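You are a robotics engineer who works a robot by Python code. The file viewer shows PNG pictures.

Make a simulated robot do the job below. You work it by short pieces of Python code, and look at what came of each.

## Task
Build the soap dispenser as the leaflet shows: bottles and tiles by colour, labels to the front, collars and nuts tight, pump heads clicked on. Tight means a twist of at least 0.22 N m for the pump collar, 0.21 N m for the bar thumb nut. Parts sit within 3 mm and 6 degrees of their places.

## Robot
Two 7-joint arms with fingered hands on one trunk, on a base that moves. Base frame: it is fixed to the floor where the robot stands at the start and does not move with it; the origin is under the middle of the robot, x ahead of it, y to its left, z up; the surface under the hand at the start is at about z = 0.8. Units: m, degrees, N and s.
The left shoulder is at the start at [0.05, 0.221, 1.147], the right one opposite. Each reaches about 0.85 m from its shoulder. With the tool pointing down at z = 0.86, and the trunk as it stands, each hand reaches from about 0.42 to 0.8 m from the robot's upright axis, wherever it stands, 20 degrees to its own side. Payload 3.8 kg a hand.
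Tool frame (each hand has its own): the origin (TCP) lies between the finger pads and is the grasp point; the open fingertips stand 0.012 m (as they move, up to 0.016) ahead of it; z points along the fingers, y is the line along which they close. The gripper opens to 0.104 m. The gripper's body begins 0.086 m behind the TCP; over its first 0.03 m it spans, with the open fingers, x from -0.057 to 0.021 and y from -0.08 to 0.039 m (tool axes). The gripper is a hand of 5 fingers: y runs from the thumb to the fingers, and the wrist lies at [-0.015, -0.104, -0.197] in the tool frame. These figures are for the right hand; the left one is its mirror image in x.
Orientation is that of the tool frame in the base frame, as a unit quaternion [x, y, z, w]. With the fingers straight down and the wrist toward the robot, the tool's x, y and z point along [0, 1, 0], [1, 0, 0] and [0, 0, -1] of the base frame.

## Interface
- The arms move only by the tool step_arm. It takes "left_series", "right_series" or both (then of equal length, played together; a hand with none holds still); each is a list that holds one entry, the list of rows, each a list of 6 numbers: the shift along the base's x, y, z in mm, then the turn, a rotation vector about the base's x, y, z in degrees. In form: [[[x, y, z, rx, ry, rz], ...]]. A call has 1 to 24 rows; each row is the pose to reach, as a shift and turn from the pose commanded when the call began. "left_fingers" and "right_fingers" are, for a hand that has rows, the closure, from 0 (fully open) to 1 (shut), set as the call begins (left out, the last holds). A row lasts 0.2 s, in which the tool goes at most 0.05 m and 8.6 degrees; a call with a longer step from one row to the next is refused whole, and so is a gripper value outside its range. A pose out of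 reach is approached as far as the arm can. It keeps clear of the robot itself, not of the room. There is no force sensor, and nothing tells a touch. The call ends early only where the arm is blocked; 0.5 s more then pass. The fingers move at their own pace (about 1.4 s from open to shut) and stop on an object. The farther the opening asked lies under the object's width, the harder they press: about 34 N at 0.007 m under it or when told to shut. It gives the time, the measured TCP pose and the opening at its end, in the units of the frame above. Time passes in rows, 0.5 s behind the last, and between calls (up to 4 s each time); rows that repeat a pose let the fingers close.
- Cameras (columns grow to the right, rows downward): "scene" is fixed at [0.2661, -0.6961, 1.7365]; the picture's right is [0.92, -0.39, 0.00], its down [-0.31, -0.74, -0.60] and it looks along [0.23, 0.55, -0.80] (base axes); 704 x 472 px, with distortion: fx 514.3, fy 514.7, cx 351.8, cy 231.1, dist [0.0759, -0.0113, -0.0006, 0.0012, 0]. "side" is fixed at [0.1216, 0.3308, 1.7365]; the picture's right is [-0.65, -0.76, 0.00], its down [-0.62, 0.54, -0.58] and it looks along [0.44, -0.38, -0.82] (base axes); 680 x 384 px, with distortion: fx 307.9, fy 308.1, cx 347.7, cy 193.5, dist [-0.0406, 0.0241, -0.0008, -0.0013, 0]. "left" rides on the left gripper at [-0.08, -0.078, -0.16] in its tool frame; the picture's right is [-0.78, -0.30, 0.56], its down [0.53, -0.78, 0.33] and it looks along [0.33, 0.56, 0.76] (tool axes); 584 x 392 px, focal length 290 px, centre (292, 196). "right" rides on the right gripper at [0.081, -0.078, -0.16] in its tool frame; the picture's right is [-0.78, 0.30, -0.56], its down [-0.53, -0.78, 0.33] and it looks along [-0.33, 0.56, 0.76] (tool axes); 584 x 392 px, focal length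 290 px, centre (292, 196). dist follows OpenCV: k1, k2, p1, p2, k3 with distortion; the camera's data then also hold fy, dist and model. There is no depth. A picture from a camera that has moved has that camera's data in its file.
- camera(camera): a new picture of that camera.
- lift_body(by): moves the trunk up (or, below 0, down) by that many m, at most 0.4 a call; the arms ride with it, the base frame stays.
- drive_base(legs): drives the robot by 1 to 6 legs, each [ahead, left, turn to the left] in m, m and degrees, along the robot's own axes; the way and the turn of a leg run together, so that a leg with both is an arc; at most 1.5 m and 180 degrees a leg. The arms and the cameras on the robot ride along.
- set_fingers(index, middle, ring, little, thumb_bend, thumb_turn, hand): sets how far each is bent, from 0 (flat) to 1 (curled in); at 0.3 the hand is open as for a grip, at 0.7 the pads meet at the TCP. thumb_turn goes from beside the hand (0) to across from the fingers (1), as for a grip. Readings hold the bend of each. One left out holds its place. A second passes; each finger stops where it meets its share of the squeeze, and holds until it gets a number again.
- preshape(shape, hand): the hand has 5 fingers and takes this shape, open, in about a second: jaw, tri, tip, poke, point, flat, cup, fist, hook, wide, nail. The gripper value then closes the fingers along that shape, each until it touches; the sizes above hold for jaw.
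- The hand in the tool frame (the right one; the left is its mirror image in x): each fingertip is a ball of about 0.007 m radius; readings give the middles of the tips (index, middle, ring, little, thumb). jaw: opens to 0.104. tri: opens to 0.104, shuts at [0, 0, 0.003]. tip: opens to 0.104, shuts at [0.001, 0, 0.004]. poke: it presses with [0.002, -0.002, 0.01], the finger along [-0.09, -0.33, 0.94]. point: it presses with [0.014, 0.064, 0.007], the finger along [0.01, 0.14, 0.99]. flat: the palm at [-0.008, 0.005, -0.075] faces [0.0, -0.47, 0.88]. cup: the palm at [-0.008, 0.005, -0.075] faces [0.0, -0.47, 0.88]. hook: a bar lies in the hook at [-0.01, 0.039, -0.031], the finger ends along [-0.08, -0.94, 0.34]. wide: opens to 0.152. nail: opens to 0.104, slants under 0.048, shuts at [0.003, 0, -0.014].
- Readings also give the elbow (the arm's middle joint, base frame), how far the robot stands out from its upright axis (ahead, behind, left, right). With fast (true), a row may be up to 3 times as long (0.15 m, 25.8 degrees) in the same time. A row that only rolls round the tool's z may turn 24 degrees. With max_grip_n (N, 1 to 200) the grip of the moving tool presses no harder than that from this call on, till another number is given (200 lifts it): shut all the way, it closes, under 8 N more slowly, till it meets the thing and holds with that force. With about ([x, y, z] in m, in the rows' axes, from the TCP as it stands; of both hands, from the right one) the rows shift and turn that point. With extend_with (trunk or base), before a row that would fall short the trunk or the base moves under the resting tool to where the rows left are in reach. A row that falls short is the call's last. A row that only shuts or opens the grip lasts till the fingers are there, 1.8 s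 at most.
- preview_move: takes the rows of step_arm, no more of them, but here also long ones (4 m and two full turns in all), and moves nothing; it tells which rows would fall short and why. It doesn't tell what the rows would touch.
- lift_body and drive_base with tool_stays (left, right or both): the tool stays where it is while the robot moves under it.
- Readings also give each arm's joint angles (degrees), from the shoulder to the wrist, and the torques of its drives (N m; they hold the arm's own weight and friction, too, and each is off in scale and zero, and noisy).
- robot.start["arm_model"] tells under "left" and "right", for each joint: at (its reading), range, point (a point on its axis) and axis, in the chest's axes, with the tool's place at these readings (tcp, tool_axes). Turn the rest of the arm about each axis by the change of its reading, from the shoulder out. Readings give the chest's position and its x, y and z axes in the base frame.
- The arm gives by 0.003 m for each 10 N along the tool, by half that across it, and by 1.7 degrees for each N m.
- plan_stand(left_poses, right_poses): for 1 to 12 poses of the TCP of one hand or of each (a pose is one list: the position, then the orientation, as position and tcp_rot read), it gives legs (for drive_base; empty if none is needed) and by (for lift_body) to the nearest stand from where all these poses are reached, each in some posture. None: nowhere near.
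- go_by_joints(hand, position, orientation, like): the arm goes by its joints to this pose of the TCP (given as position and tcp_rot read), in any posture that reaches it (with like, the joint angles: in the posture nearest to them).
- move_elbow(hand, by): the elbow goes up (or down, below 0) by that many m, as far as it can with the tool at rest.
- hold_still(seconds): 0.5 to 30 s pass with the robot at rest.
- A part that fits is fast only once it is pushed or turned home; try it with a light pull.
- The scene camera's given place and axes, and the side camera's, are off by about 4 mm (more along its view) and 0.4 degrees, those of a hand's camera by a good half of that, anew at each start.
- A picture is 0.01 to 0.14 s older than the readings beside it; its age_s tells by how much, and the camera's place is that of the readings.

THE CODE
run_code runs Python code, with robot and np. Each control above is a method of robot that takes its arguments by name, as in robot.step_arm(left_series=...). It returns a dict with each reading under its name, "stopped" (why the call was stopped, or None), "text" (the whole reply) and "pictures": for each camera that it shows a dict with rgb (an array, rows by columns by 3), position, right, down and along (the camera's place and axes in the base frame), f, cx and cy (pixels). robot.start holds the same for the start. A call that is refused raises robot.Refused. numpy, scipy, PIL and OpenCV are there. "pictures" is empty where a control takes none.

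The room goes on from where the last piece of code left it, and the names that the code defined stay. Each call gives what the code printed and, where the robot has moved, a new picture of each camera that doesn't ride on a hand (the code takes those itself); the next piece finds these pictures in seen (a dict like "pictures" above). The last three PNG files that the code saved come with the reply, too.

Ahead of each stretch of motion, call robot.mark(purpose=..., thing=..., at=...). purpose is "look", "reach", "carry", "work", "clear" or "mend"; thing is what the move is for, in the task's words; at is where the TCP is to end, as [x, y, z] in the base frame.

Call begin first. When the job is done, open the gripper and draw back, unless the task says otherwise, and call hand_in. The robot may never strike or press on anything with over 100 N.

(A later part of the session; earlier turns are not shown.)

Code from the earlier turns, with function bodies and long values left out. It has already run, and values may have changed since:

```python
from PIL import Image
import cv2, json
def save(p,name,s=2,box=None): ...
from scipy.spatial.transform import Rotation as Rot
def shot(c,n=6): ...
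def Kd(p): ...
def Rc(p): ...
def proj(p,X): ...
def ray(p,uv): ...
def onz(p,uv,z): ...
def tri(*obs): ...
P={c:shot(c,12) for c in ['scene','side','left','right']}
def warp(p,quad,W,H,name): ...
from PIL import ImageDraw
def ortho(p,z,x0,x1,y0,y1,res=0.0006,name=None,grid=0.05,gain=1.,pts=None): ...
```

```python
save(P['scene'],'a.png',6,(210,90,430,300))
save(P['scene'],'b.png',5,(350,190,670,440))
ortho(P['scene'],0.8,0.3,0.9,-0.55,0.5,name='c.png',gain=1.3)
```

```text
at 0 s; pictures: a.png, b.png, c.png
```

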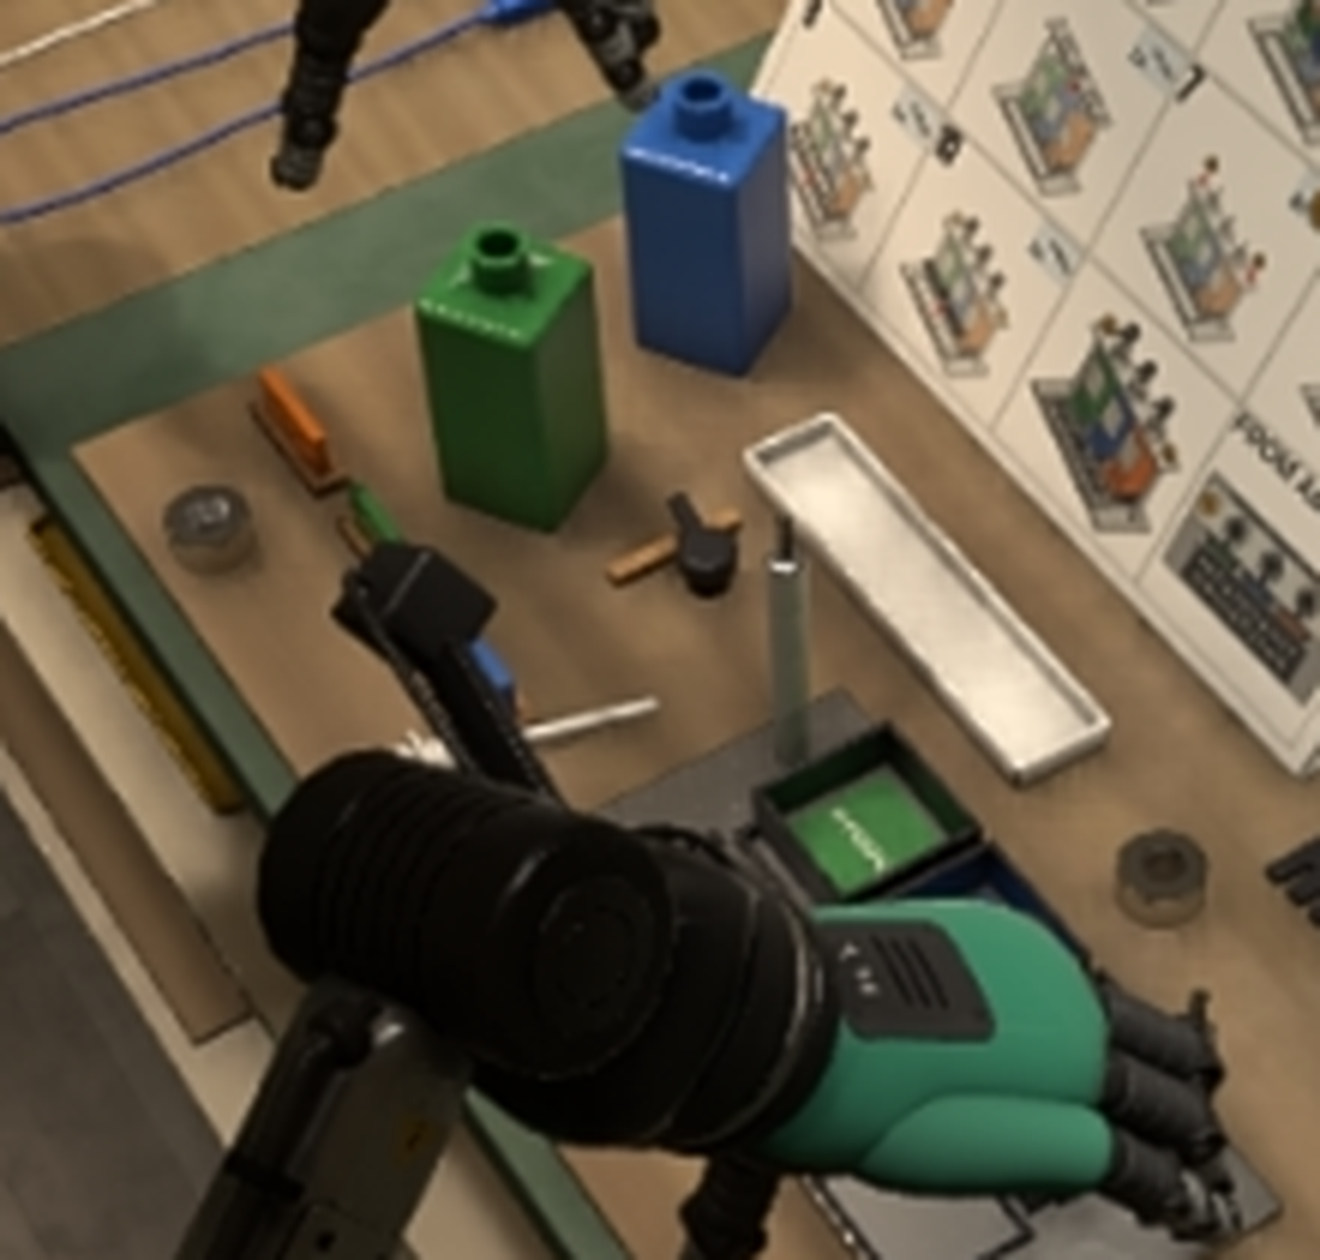

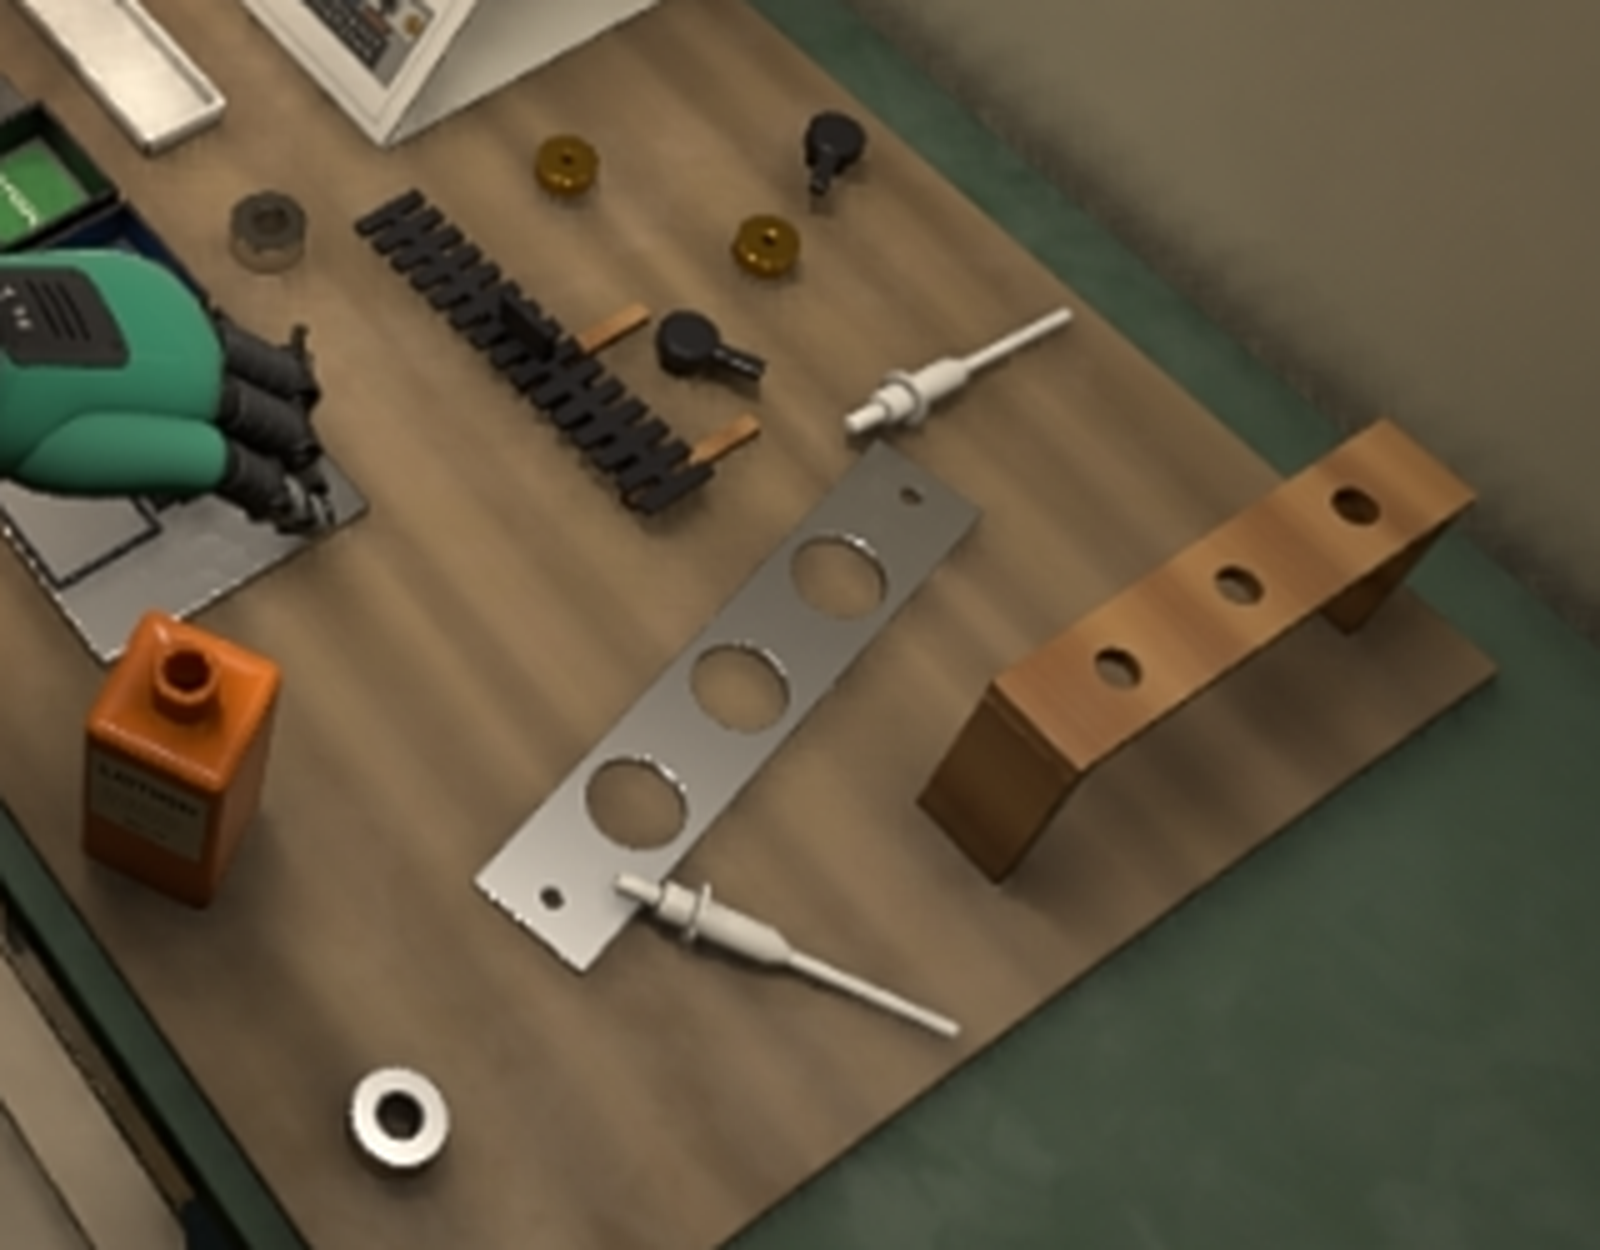

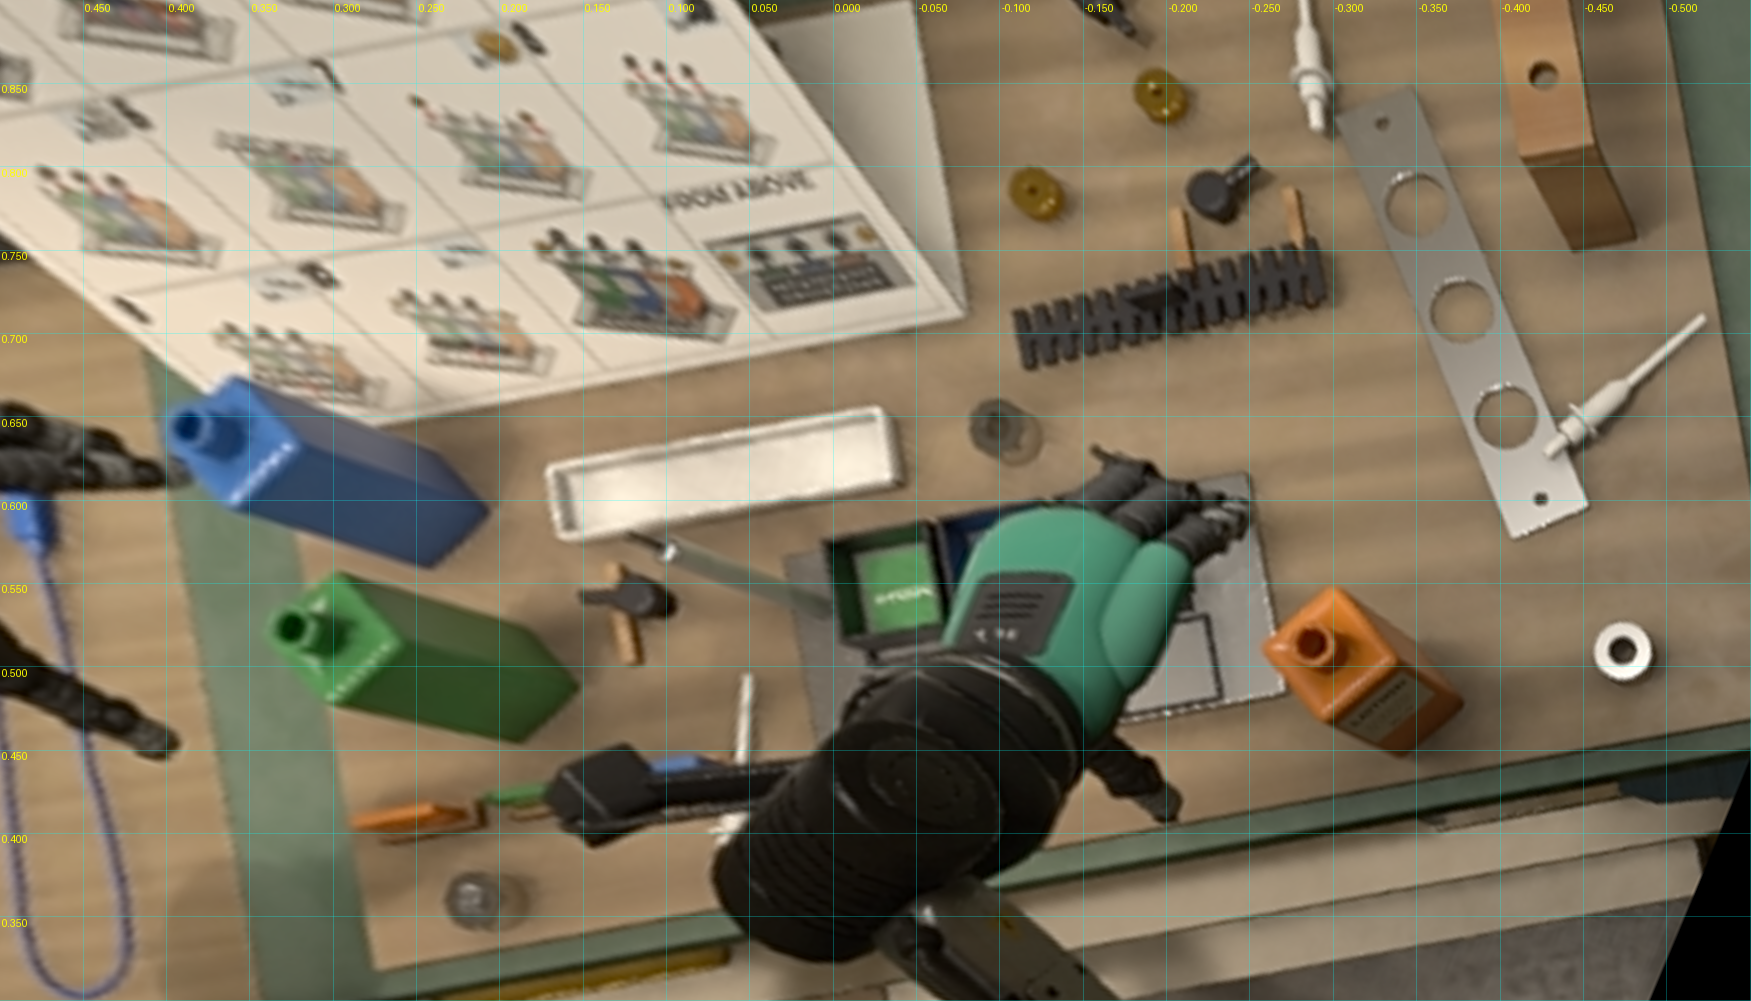

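```python
from scipy.optimize import least_squares
st=dict(robot.start)
def pose(r,h): return np.array(r[h+'_position'],float),Rot.from_quat(r[h+'_tcp_rot'])
def shot(c,n=6):
    rs=[robot.camera(camera=c) for _ in range(n)]
    ps=[r['pictures'][c] for r in rs]
    p=dict(ps[-1]); p['rgb']=np.mean([q['rgb'].astype(np.float32) for q in ps],0); p['cam']=c
    p['raw']=(np.mean([q['position'] for q in ps],0),Rc({k:np.mean([q[k] for q in ps],0) for k in ['right','down','along']}))
    if 'left_position' in rs[-1]: p['rd']={k:v for k,v in rs[-1].items() if k not in('pictures','text')}
    return applycal(p)
CAL={c:np.zeros(6) for c in ['scene','side','left','right']}
def applycal(p,cal=None):
    cal=CAL[p['cam']] if cal is None else cal
    o,R=p['raw']; q=dict(p)
    q['position']=o+cal[:3]@R
    R2=Rot.from_rotvec(cal[3:6]).as_matrix()@R
    q['right'],q['down'],q['along']=R2
    return q
print(robot.camera(camera='left').keys())
V={c+'0':shot(c,12) for c in CAL}
OBS=[]
def add(v,x0,y0,s,d,sig=0.5):
    for k,(X,Y) in d.items(): OBS.append((v,k,np.array([x0+X/s,y0+Y/s]),sig))
add('left0',290,0,5,dict(nut1=(750,153),col1=(990,447),trFR=(707,596),trNR=(815,672),trFL=(192,1046),trNL=(260,1140),studL=(737,756),shL=(757,808),plFL=(671,953),leaf=(745,397)))
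add('left0',230,190,5,dict(plNL=(1403,404),gneck=(358,468),bneck=(76,188),p1tip=(1037,266)))
add('right0',0,0,4,dict(nut1=(711,180),nut2=(908,230),col1=(460,328),trFR=(281,178),trNR=(212,262),leaf=(510,208),plFR=(769,617),plNR=(648,925),studR=(803,480),barF=(1104,427),barN=(1104,872),oneck=(961,957),rk1=(1401,352),rk2=(1394,433),rk3=(1386,525)))
add('scene0',350,190,5,dict(nut1=(566,160),nut2=(769,240),col1=(268,217),trFR=(222,101),trNR=(150,143),leaf=(386,146),plFR=(366,510),barF=(910,495),barN=(552,897),oneck=(186,665),rk1=(1355,505),rk2=(1239,584),rk3=(1118,667)))
add('scene0',210,90,6,dict(gneck=(499,243),bneck=(702,90),trFL=(829,415),trNL=(747,455),studL=(784,517),shL=(784,567),plFL=(842,688),p1tip=(655,704)))
add('side0',170,70,4,dict(nut1=(634,370),nut2=(655,302),col1=(711,463),leaf=(641,441),studR=(870,346),barF=(756,257),barN=(972,330),oneck=(1033,357),rk1=(775,105),rk2=(821,128),rk3=(869,152),gneck=(531,716),bneck=(389,662),plNL=(769,692),plNR=(953,482),trFL=(486,653),trNL=(523,679)))
PT={}
def bundle(show=True):
    global CAL,PT
    names=sorted({k for v,k,u,s in OBS if sum(1 for o in OBS if o[1]==k)>1})
    cams=list(CAL)
    X0=[tri(*[(applycal(V[v]),u) for v,k,u,s in OBS if k==n])[0] for n in names]
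    byv={}
    for v,k,u,s in OBS:
        if k in names: byv.setdefault(v,[]).append((names.index(k),u,s))
    hv=[v for v in byv if V[v]['cam'] in('left','right')]
    nX=24+3*len(names)
    def res(x,det=False):
        r=[];X=x[24:nX].reshape(-1,3);D={}
        for v,l in byv.items():
            i=cams.index(V[v]['cam']); c=x[6*i:6*i+6].copy()
            if v in hv: j=hv.index(v); c+=x[nX+6*j:nX+6*j+6]
            p=applycal(V[v],c)
            e=proj(p,X[[a[0] for a in l]])-np.array([a[1] for a in l]); D[v]=e
            r.append((e/np.array([a[2] for a in l])[:,None]).ravel())
        for i,c in enumerate(cams):
            k=1 if c in('scene','side') else 0.55
            r.append(x[6*i:6*i+6]/(k*np.array([.003,.003,.005,.005,.005,.005])))
        r.append((x[nX:].reshape(-1,6)/np.array([.0003]*3+[.001]*3)).ravel())
        return D if det else np.concatenate(r)
    s=least_squares(res,np.concatenate([np.concatenate([CAL[c] for c in cams]),np.ravel(X0),np.zeros(6*len(hv))]),loss='soft_l1',f_scale=2,x_scale=0.001)
    for i,c in enumerate(cams): CAL[c]=s.x[6*i:6*i+6]
    PT={n:s.x[24+3*i:27+3*i] for i,n in enumerate(names)}
    for v in V: V[v]=applycal(V[v])
    D=res(s.x,True)
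    for c in cams: print(c,(CAL[c][:3]*1000).round(1),np.degrees(CAL[c][3:]).round(2))
    for v in D: print(v,'rms %.2f'%np.sqrt((D[v]**2).mean()),[(names[a[0]],e.round(1).tolist()) for a,e in zip(byv[v],D[v]) if np.abs(e).max()>1])
    if show:
        for n in names: print(n,PT[n])
bundle()
```

```text
dict_keys(['stopped', 'text', 'taken', 'pictures'])
scene [-0.8 -0.1  1.2] [-0.32  0.09 -0.1 ]
side [-0.4  0.2 -1.3] [-0.01  0.33  0.08]
left [ 0.2 -1.1  3.8] [-0.08  0.02  0.09]
right [ 0.   0.8 -3.7] [0.15 0.05 0.07]
left0 rms 0.25 []
right0 rms 0.26 []
scene0 rms 0.27 []
side0 rms 0.22 []
barF [ 0.82   -0.3273  0.8128]
barN [ 0.598  -0.421   0.8111]
bneck [0.5924 0.2419 0.9348]
col1 [ 0.6346 -0.1063  0.8262]
gneck [0.4883 0.1879 0.9344]
leaf [ 0.7084 -0.0806  0.8093]
nut1 [ 0.7751 -0.126   0.8229]
nut2 [ 0.8339 -0.1983  0.8207]
oneck [ 0.4785 -0.339   0.9359]
p1tip [0.494  0.0522 0.8079]
plFL [0.5633 0.0287 0.811 ]
plFR [ 0.6128 -0.2468  0.8112]
plNL [0.4318 0.0055 0.8181]
plNR [ 0.4846 -0.2713  0.8078]
rk1 [ 0.9079 -0.4292  0.9054]
rk2 [ 0.8486 -0.4399  0.9054]
rk3 [ 0.7887 -0.4508  0.9052]
shL [0.5325 0.0035 0.9209]
studL [0.5319 0.0037 0.9454]
studR [ 0.5752 -0.2339  0.9457]
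trFL [0.6138 0.1614 0.8194]
trFR [ 0.6481 -0.0346  0.8206]
trNL [0.5735 0.1535 0.82  ]
trNR [ 0.6078 -0.0418  0.8183]
at 0 s; pictures: none, as the robot has not moved
```

```python
BO=np.array([(0.5322+0.5752)/2,(0.0036-0.2339)/2,0]); BA=10.33
def Rz(a): return Rot.from_euler('z',a,degrees=True)
def B(u,v,z): return BO+Rz(BA).apply([u,v,0])+np.array([0,0,z])
def toB(X): return Rz(-BA).apply(np.asarray(X)-BO)
def orthoB(p,z,x0,x1,y0,y1,res=0.0002,name=None,grid=0.01,gain=1.3,O=None,A=None):
    O=BO if O is None else np.array([O[0],O[1],0]); A=BA if A is None else A
    xs=np.arange(x1-res/2,x0,-res); ys=np.arange(y1-res/2,y0,-res)
    X,Y=np.meshgrid(xs,ys,indexing='ij')
    W=np.stack([X,Y,np.full_like(X,z)],-1)@Rz(A).as_matrix().T+O
    uv=(proj(p,W)-0.5).astype(np.float32)
    o=cv2.remap(p['rgb'].astype(np.float32),uv[...,0],uv[...,1],cv2.INTER_CUBIC)
    o=255*(np.clip(o,0,255)/255)**(1/gain)
    im=Image.fromarray(np.clip(o,0,255).astype(np.uint8)); d=ImageDraw.Draw(im,'RGBA')
    if grid:
        for x in np.arange(np.ceil(x0/grid-1e-6)*grid,x1,grid):
            r=(x1-x)/res; d.line([(0,r),(im.width,r)],fill=(0,255,255,50)); d.text((2,r),'%d'%round(x*1000),fill=(255,255,0))
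        for y in np.arange(np.ceil(y0/grid-1e-6)*grid,y1,grid):
            c=(y1-y)/res; d.line([(c,0),(c,im.height)],fill=(0,255,255,50)); d.text((c+2,2),'%d'%round(y*1000),fill=(255,255,0))
    if name: im.save(name)
    return im
orthoB(V['left0'],0.812,-0.12,0.06,-0.15,0.15,name='a.png',gain=1.8)
orthoB(V['right0'],0.812,-0.12,0.06,-0.15,0.15,name='b.png',gain=1.8)
for n in PT: print(n,toB(PT[n]))
```

```text
barF [ 0.224  -0.2565  0.8128]
barN [-0.0112 -0.3089  0.8111]
bneck [0.1021 0.3443 0.9348]
col1 [ 0.0812 -0.0058  0.8262]
gneck [-0.01    0.3099  0.9344]
leaf [0.1584 0.0062 0.8093]
nut1 [ 0.2159 -0.0503  0.8229]
nut2 [ 0.2607 -0.1321  0.8207]
oneck [-0.1141 -0.2067  0.9359]
p1tip [-0.0287  0.1753  0.8079]
plFL [0.0352 0.1398 0.811 ]
plFR [ 0.0346 -0.1401  0.8112]
plNL [-0.0983  0.1405  0.8181]
plNR [-0.096  -0.1412  0.8078]
rk1 [ 0.2921 -0.3725  0.9054]
rk2 [ 0.2319 -0.3723  0.9054]
rk3 [ 0.171  -0.3724  0.9052]
shL [0.0005 0.1205 0.9209]
studL [-0.0001  0.1209  0.9454]
studR [-0.0002 -0.1207  0.9457]
trFL [0.1087 0.2613 0.8194]
trFR [0.1073 0.0623 0.8206]
trNL [0.0676 0.2607 0.82  ]
trNR [0.0664 0.0625 0.8183]
at 0 s; pictures: a.png, b.png
```

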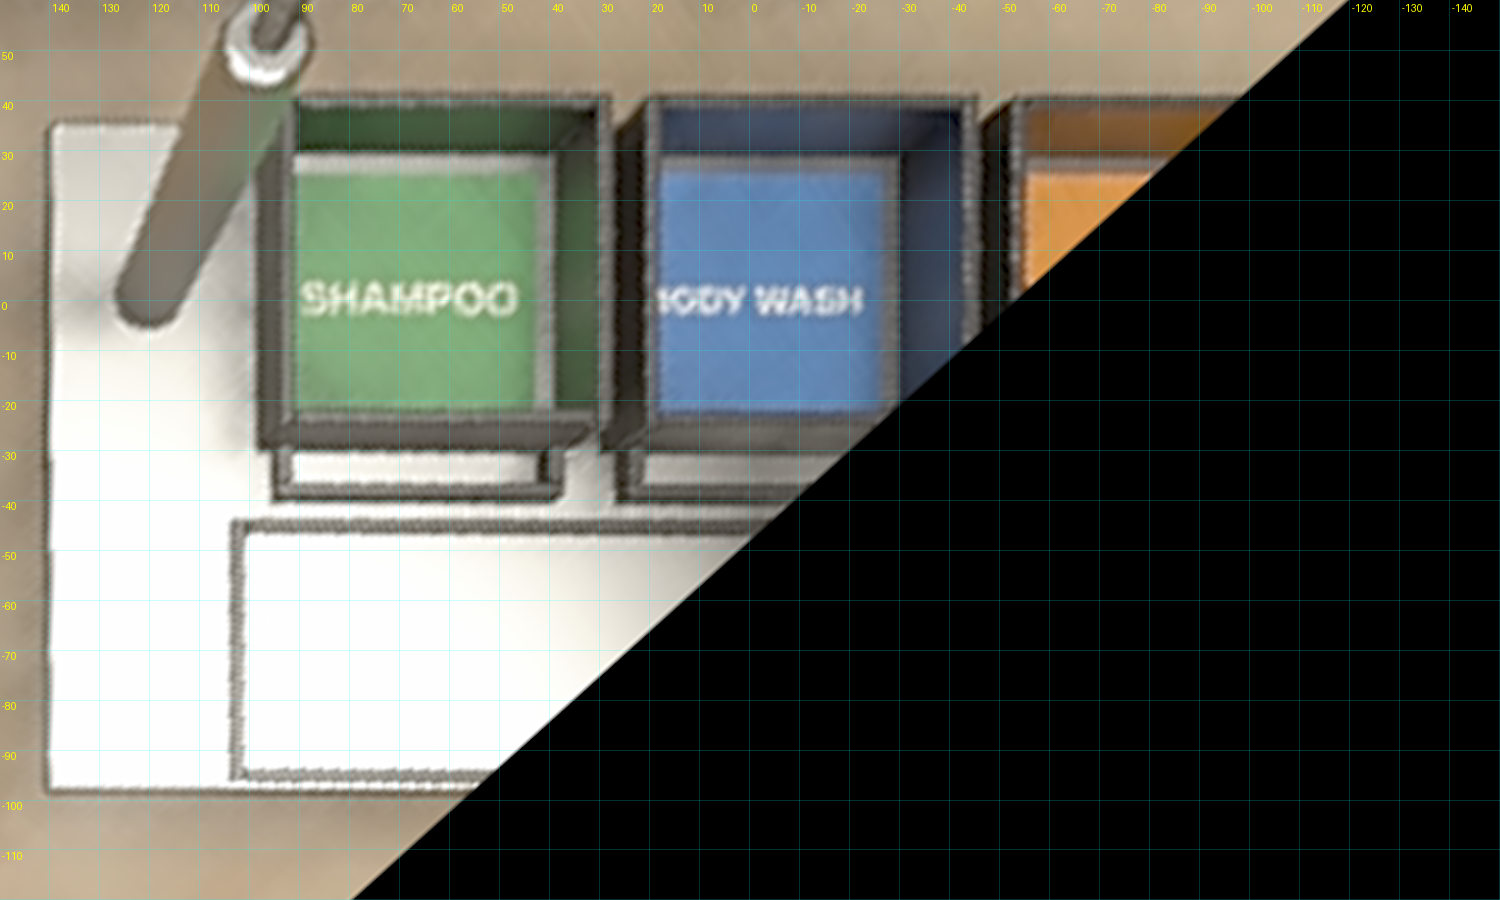

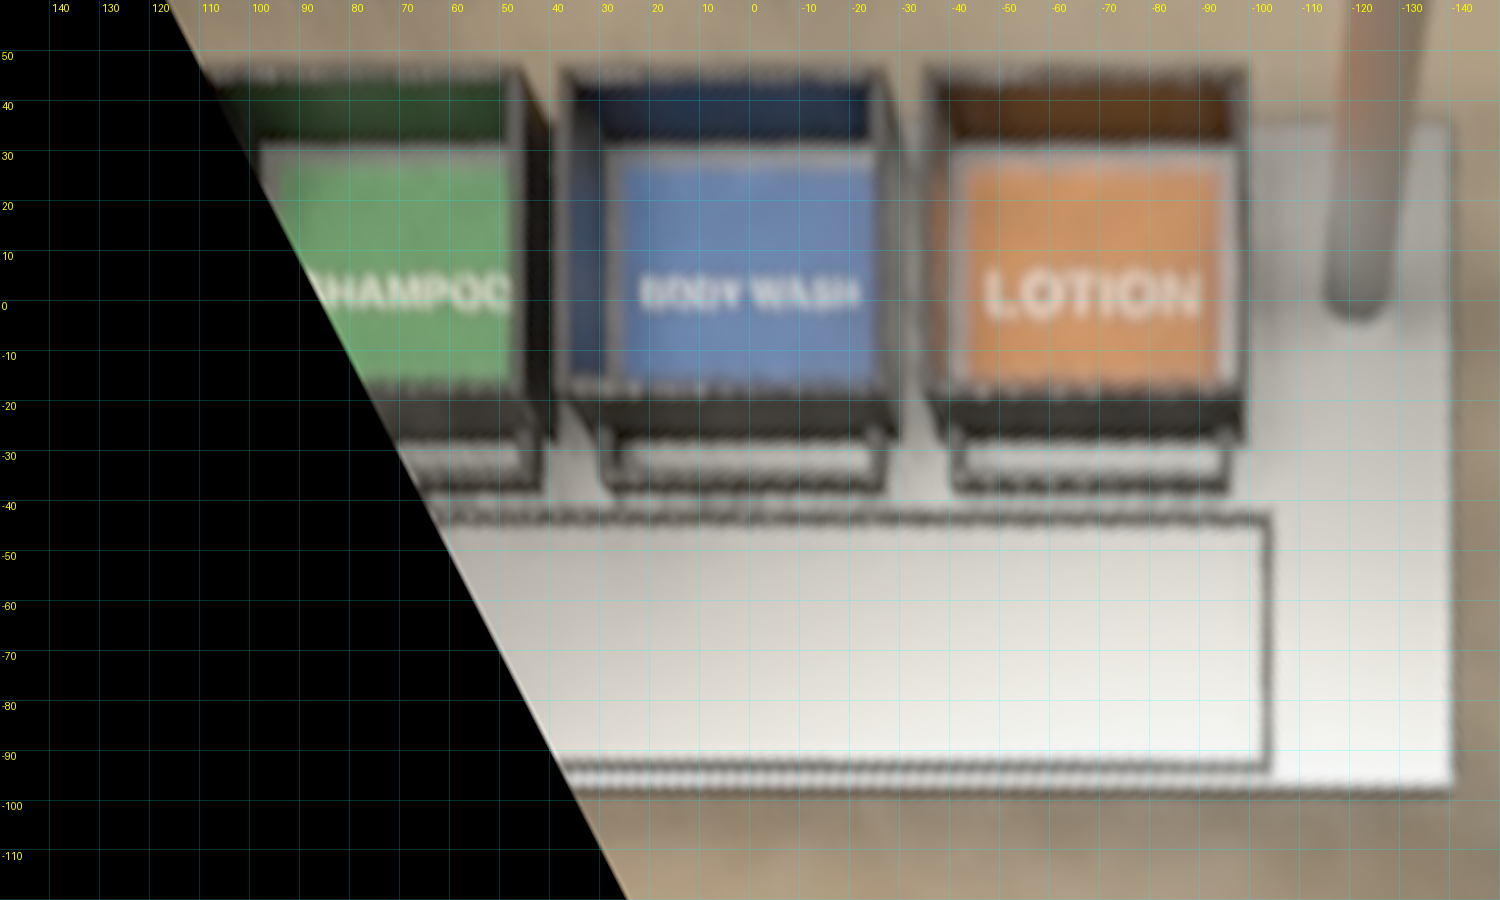

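```python
def zoom(p,box,s=8,name='a.png',gain=1.3,pts=None,lines=None,tick=10):
    x0,y0,x1,y1=box
    a=p['rgb'] if isinstance(p,dict) else p
    M=np.array([[1/s,0,x0+0.5/s-0.5],[0,1/s,y0+0.5/s-0.5]])
    o=cv2.warpAffine(np.asarray(a,np.float32),M,(int((x1-x0)*s),int((y1-y0)*s)),flags=cv2.INTER_CUBIC|cv2.WARP_INVERSE_MAP)
    o=255*(np.clip(o,0,255)/255)**(1/gain)
    im=Image.fromarray(o.astype(np.uint8)); d=ImageDraw.Draw(im,'RGBA')
    if pts is not None:
        for q in proj(p,np.array(pts).reshape(-1,3)):
            c=(q[0]-x0)*s;r=(q[1]-y0)*s; d.ellipse([c-2,r-2,c+2,r+2],fill=(255,0,0))
    if lines is not None:
        for L in lines:
            q=(proj(p,np.array(L))-[x0,y0])*s
            d.line([tuple(a) for a in q],fill=(255,0,255,200),width=1)
    d.text((2,2),'%s x0=%g y0=%g s=%g'%(p.get('cam','') if isinstance(p,dict) else '',x0,y0,s),fill=(255,255,0))
    if name: im.save(name)
    return im
def cat(ims,name,vert=False):
    if vert:
        o=Image.new('RGB',(max(i.width for i in ims),sum(i.height for i in ims)));y=0
        for i in ims:o.paste(i,(0,y));y+=i.height
    else:
        o=Image.new('RGB',(sum(i.width for i in ims),max(i.height for i in ims)));x=0
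        for i in ims:o.paste(i,(x,0));x+=i.width
    o.save(name);return o
zoom(V['left0'],(305,265,475,392),10,'a.png')
cat([zoom(V['scene0'],(240,140,310,220),12,None),zoom(V['side0'],(295,240,365,320),12,None)],'b.png')
orthoB(V['left0'],0.812,-0.16,0.0,0.14,0.44,name='c.png')
```

```text
at 0 s; pictures: a.png, b.png, c.png
```

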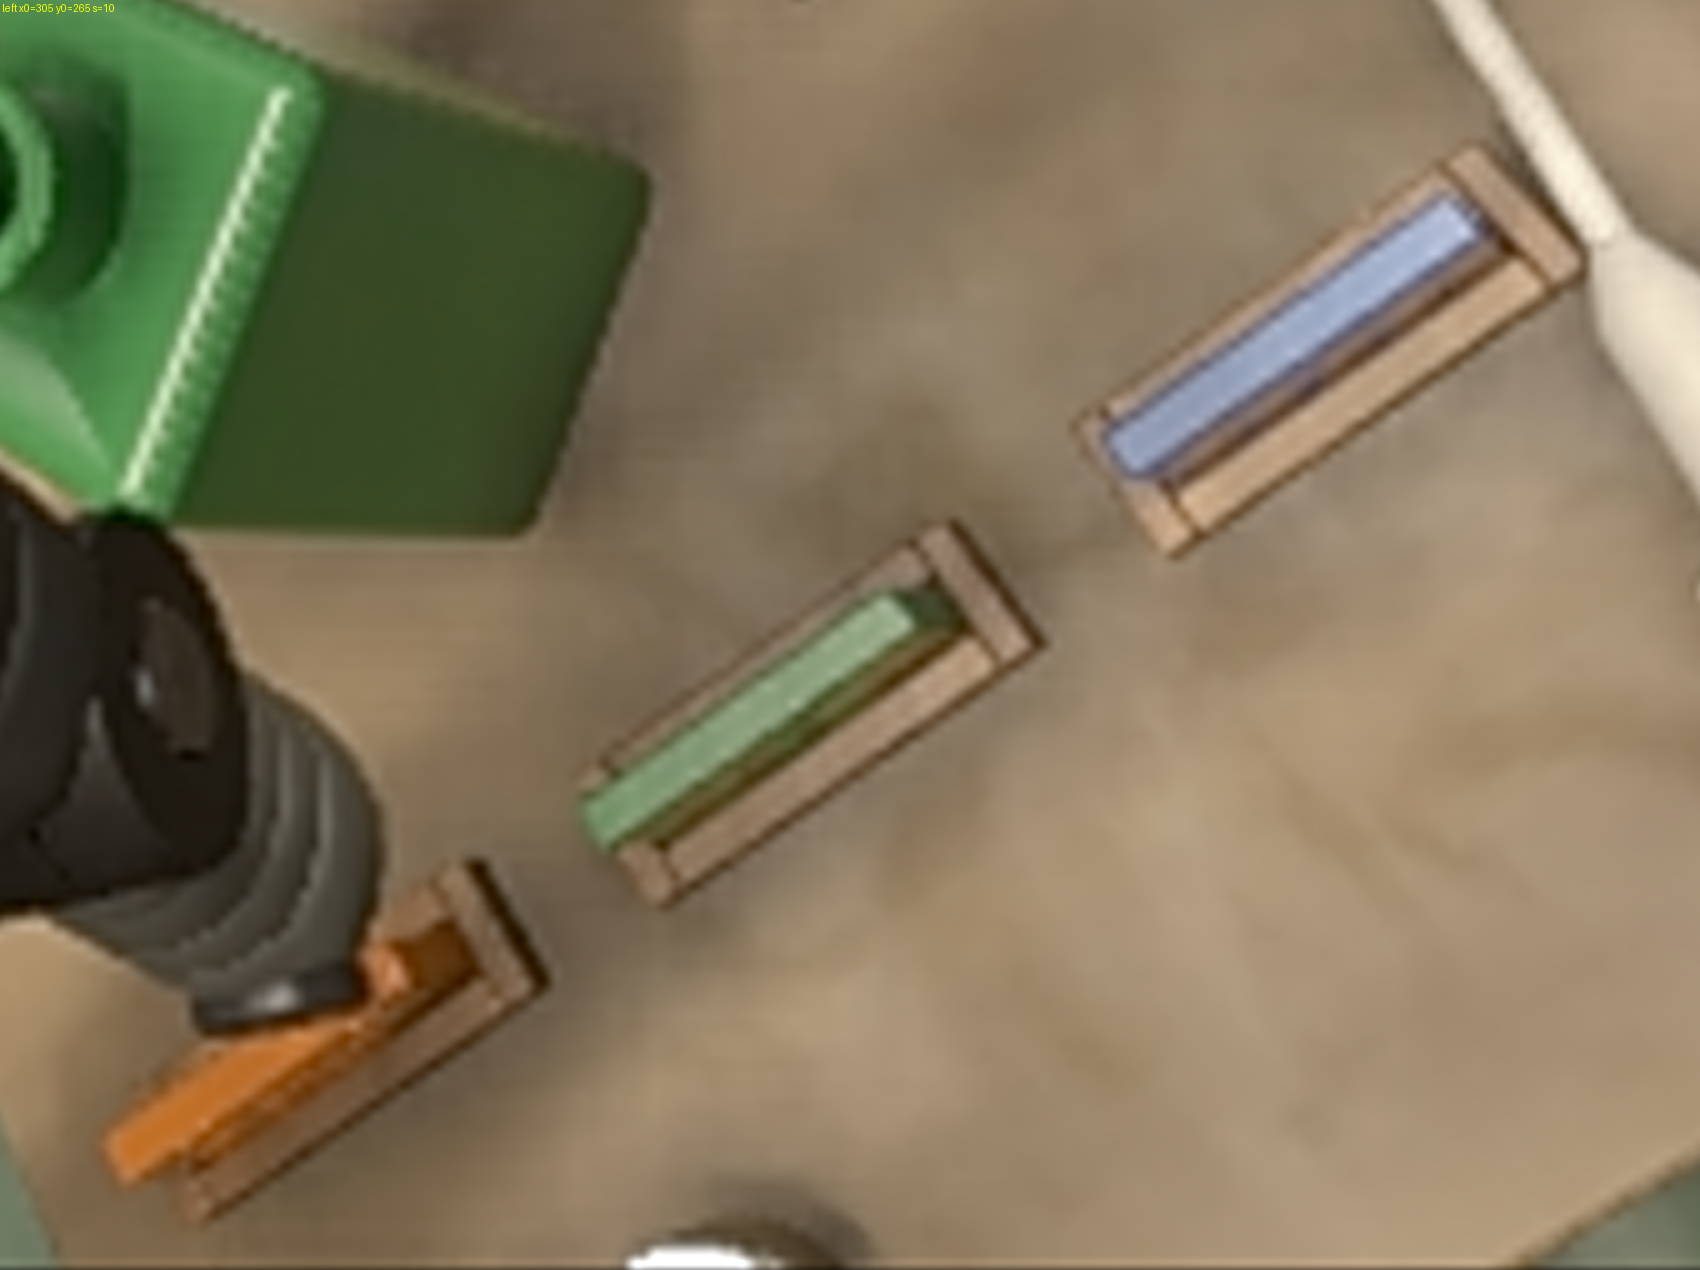

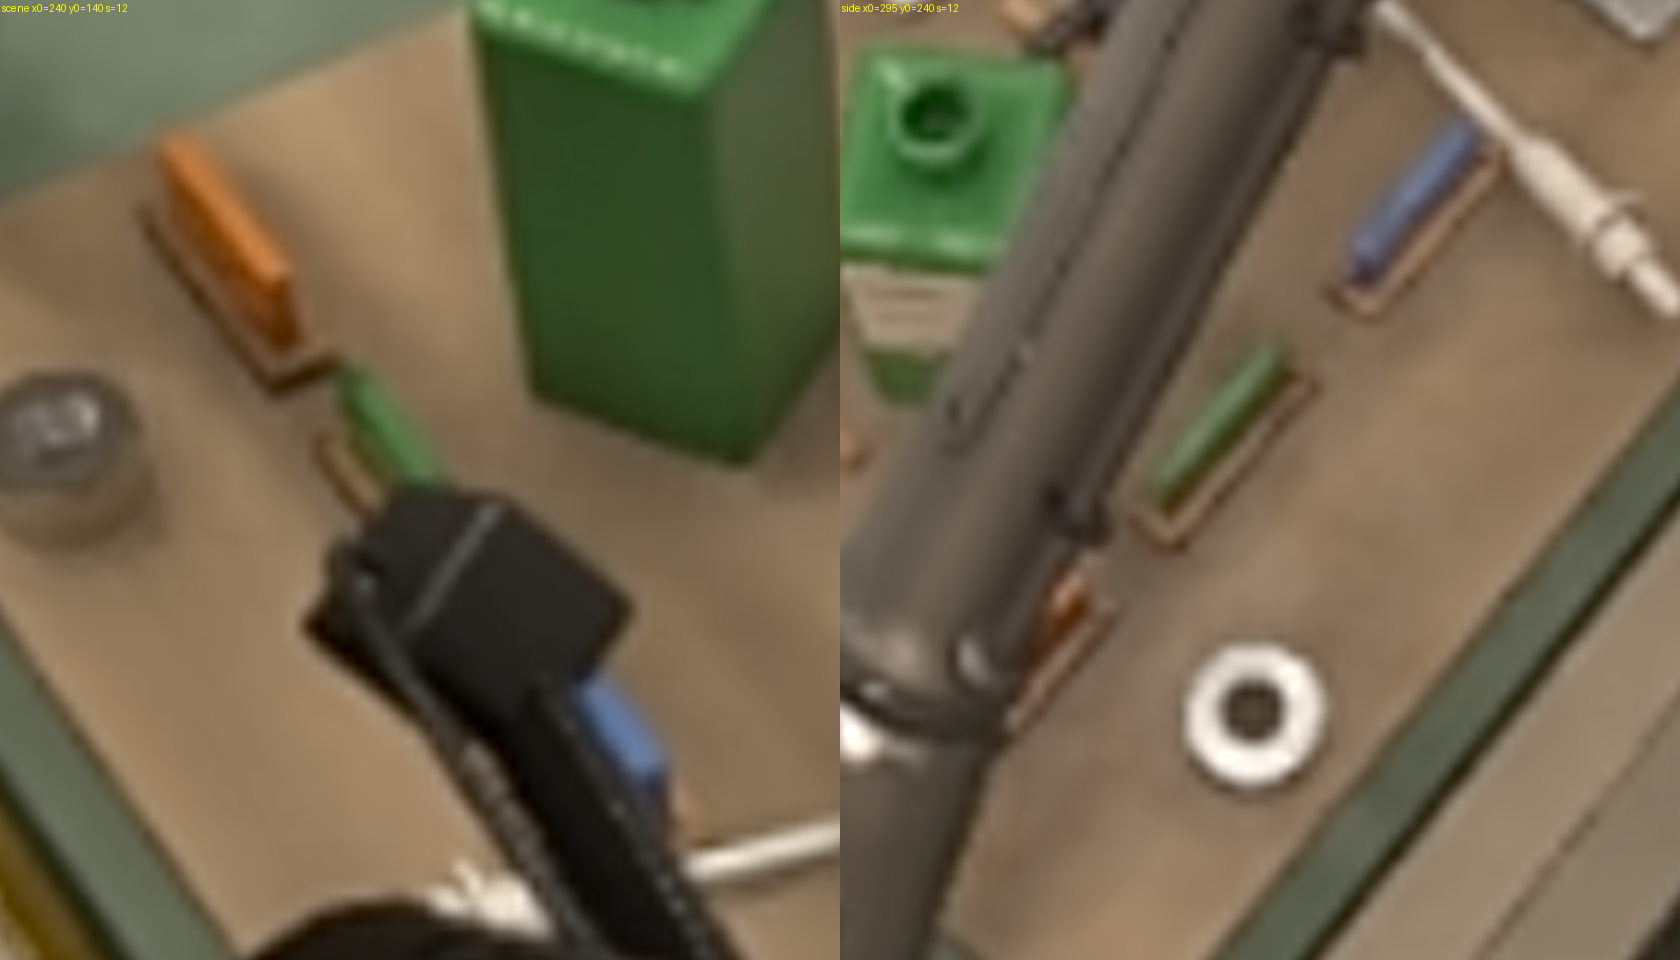

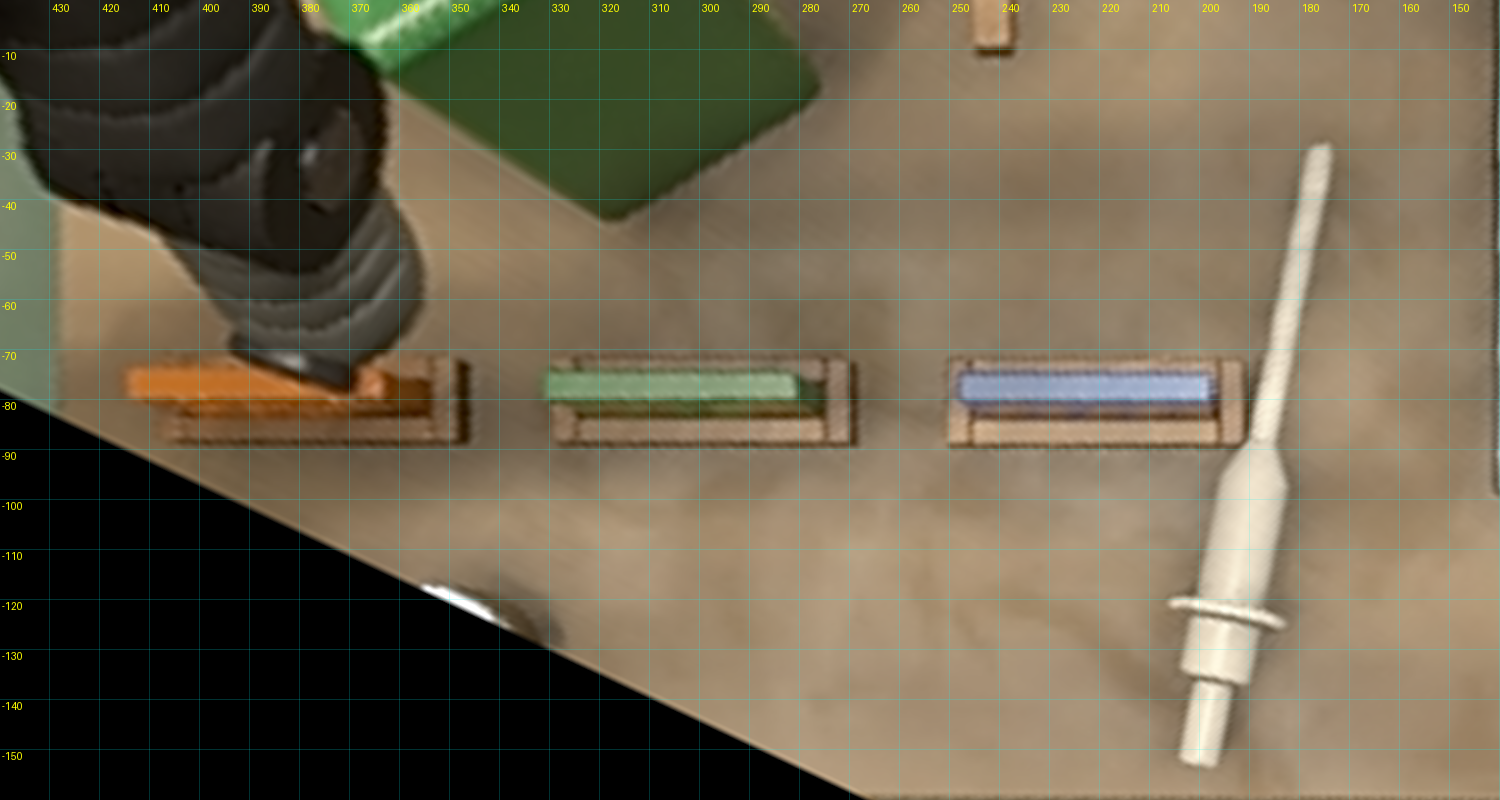

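```python
zoom(V['left0'],(415,60,584,260),7,'a.png',gain=2)
zoom(V['right0'],(0,50,205,240),7,'b.png',gain=2)
cat([zoom(V['scene0'],(325,165,385,250),12,None,gain=2),zoom(V['side0'],(345,150,415,250),10,None,gain=2)],'c.png')
```

```text
at 0 s; pictures: a.png, b.png, c.png
```

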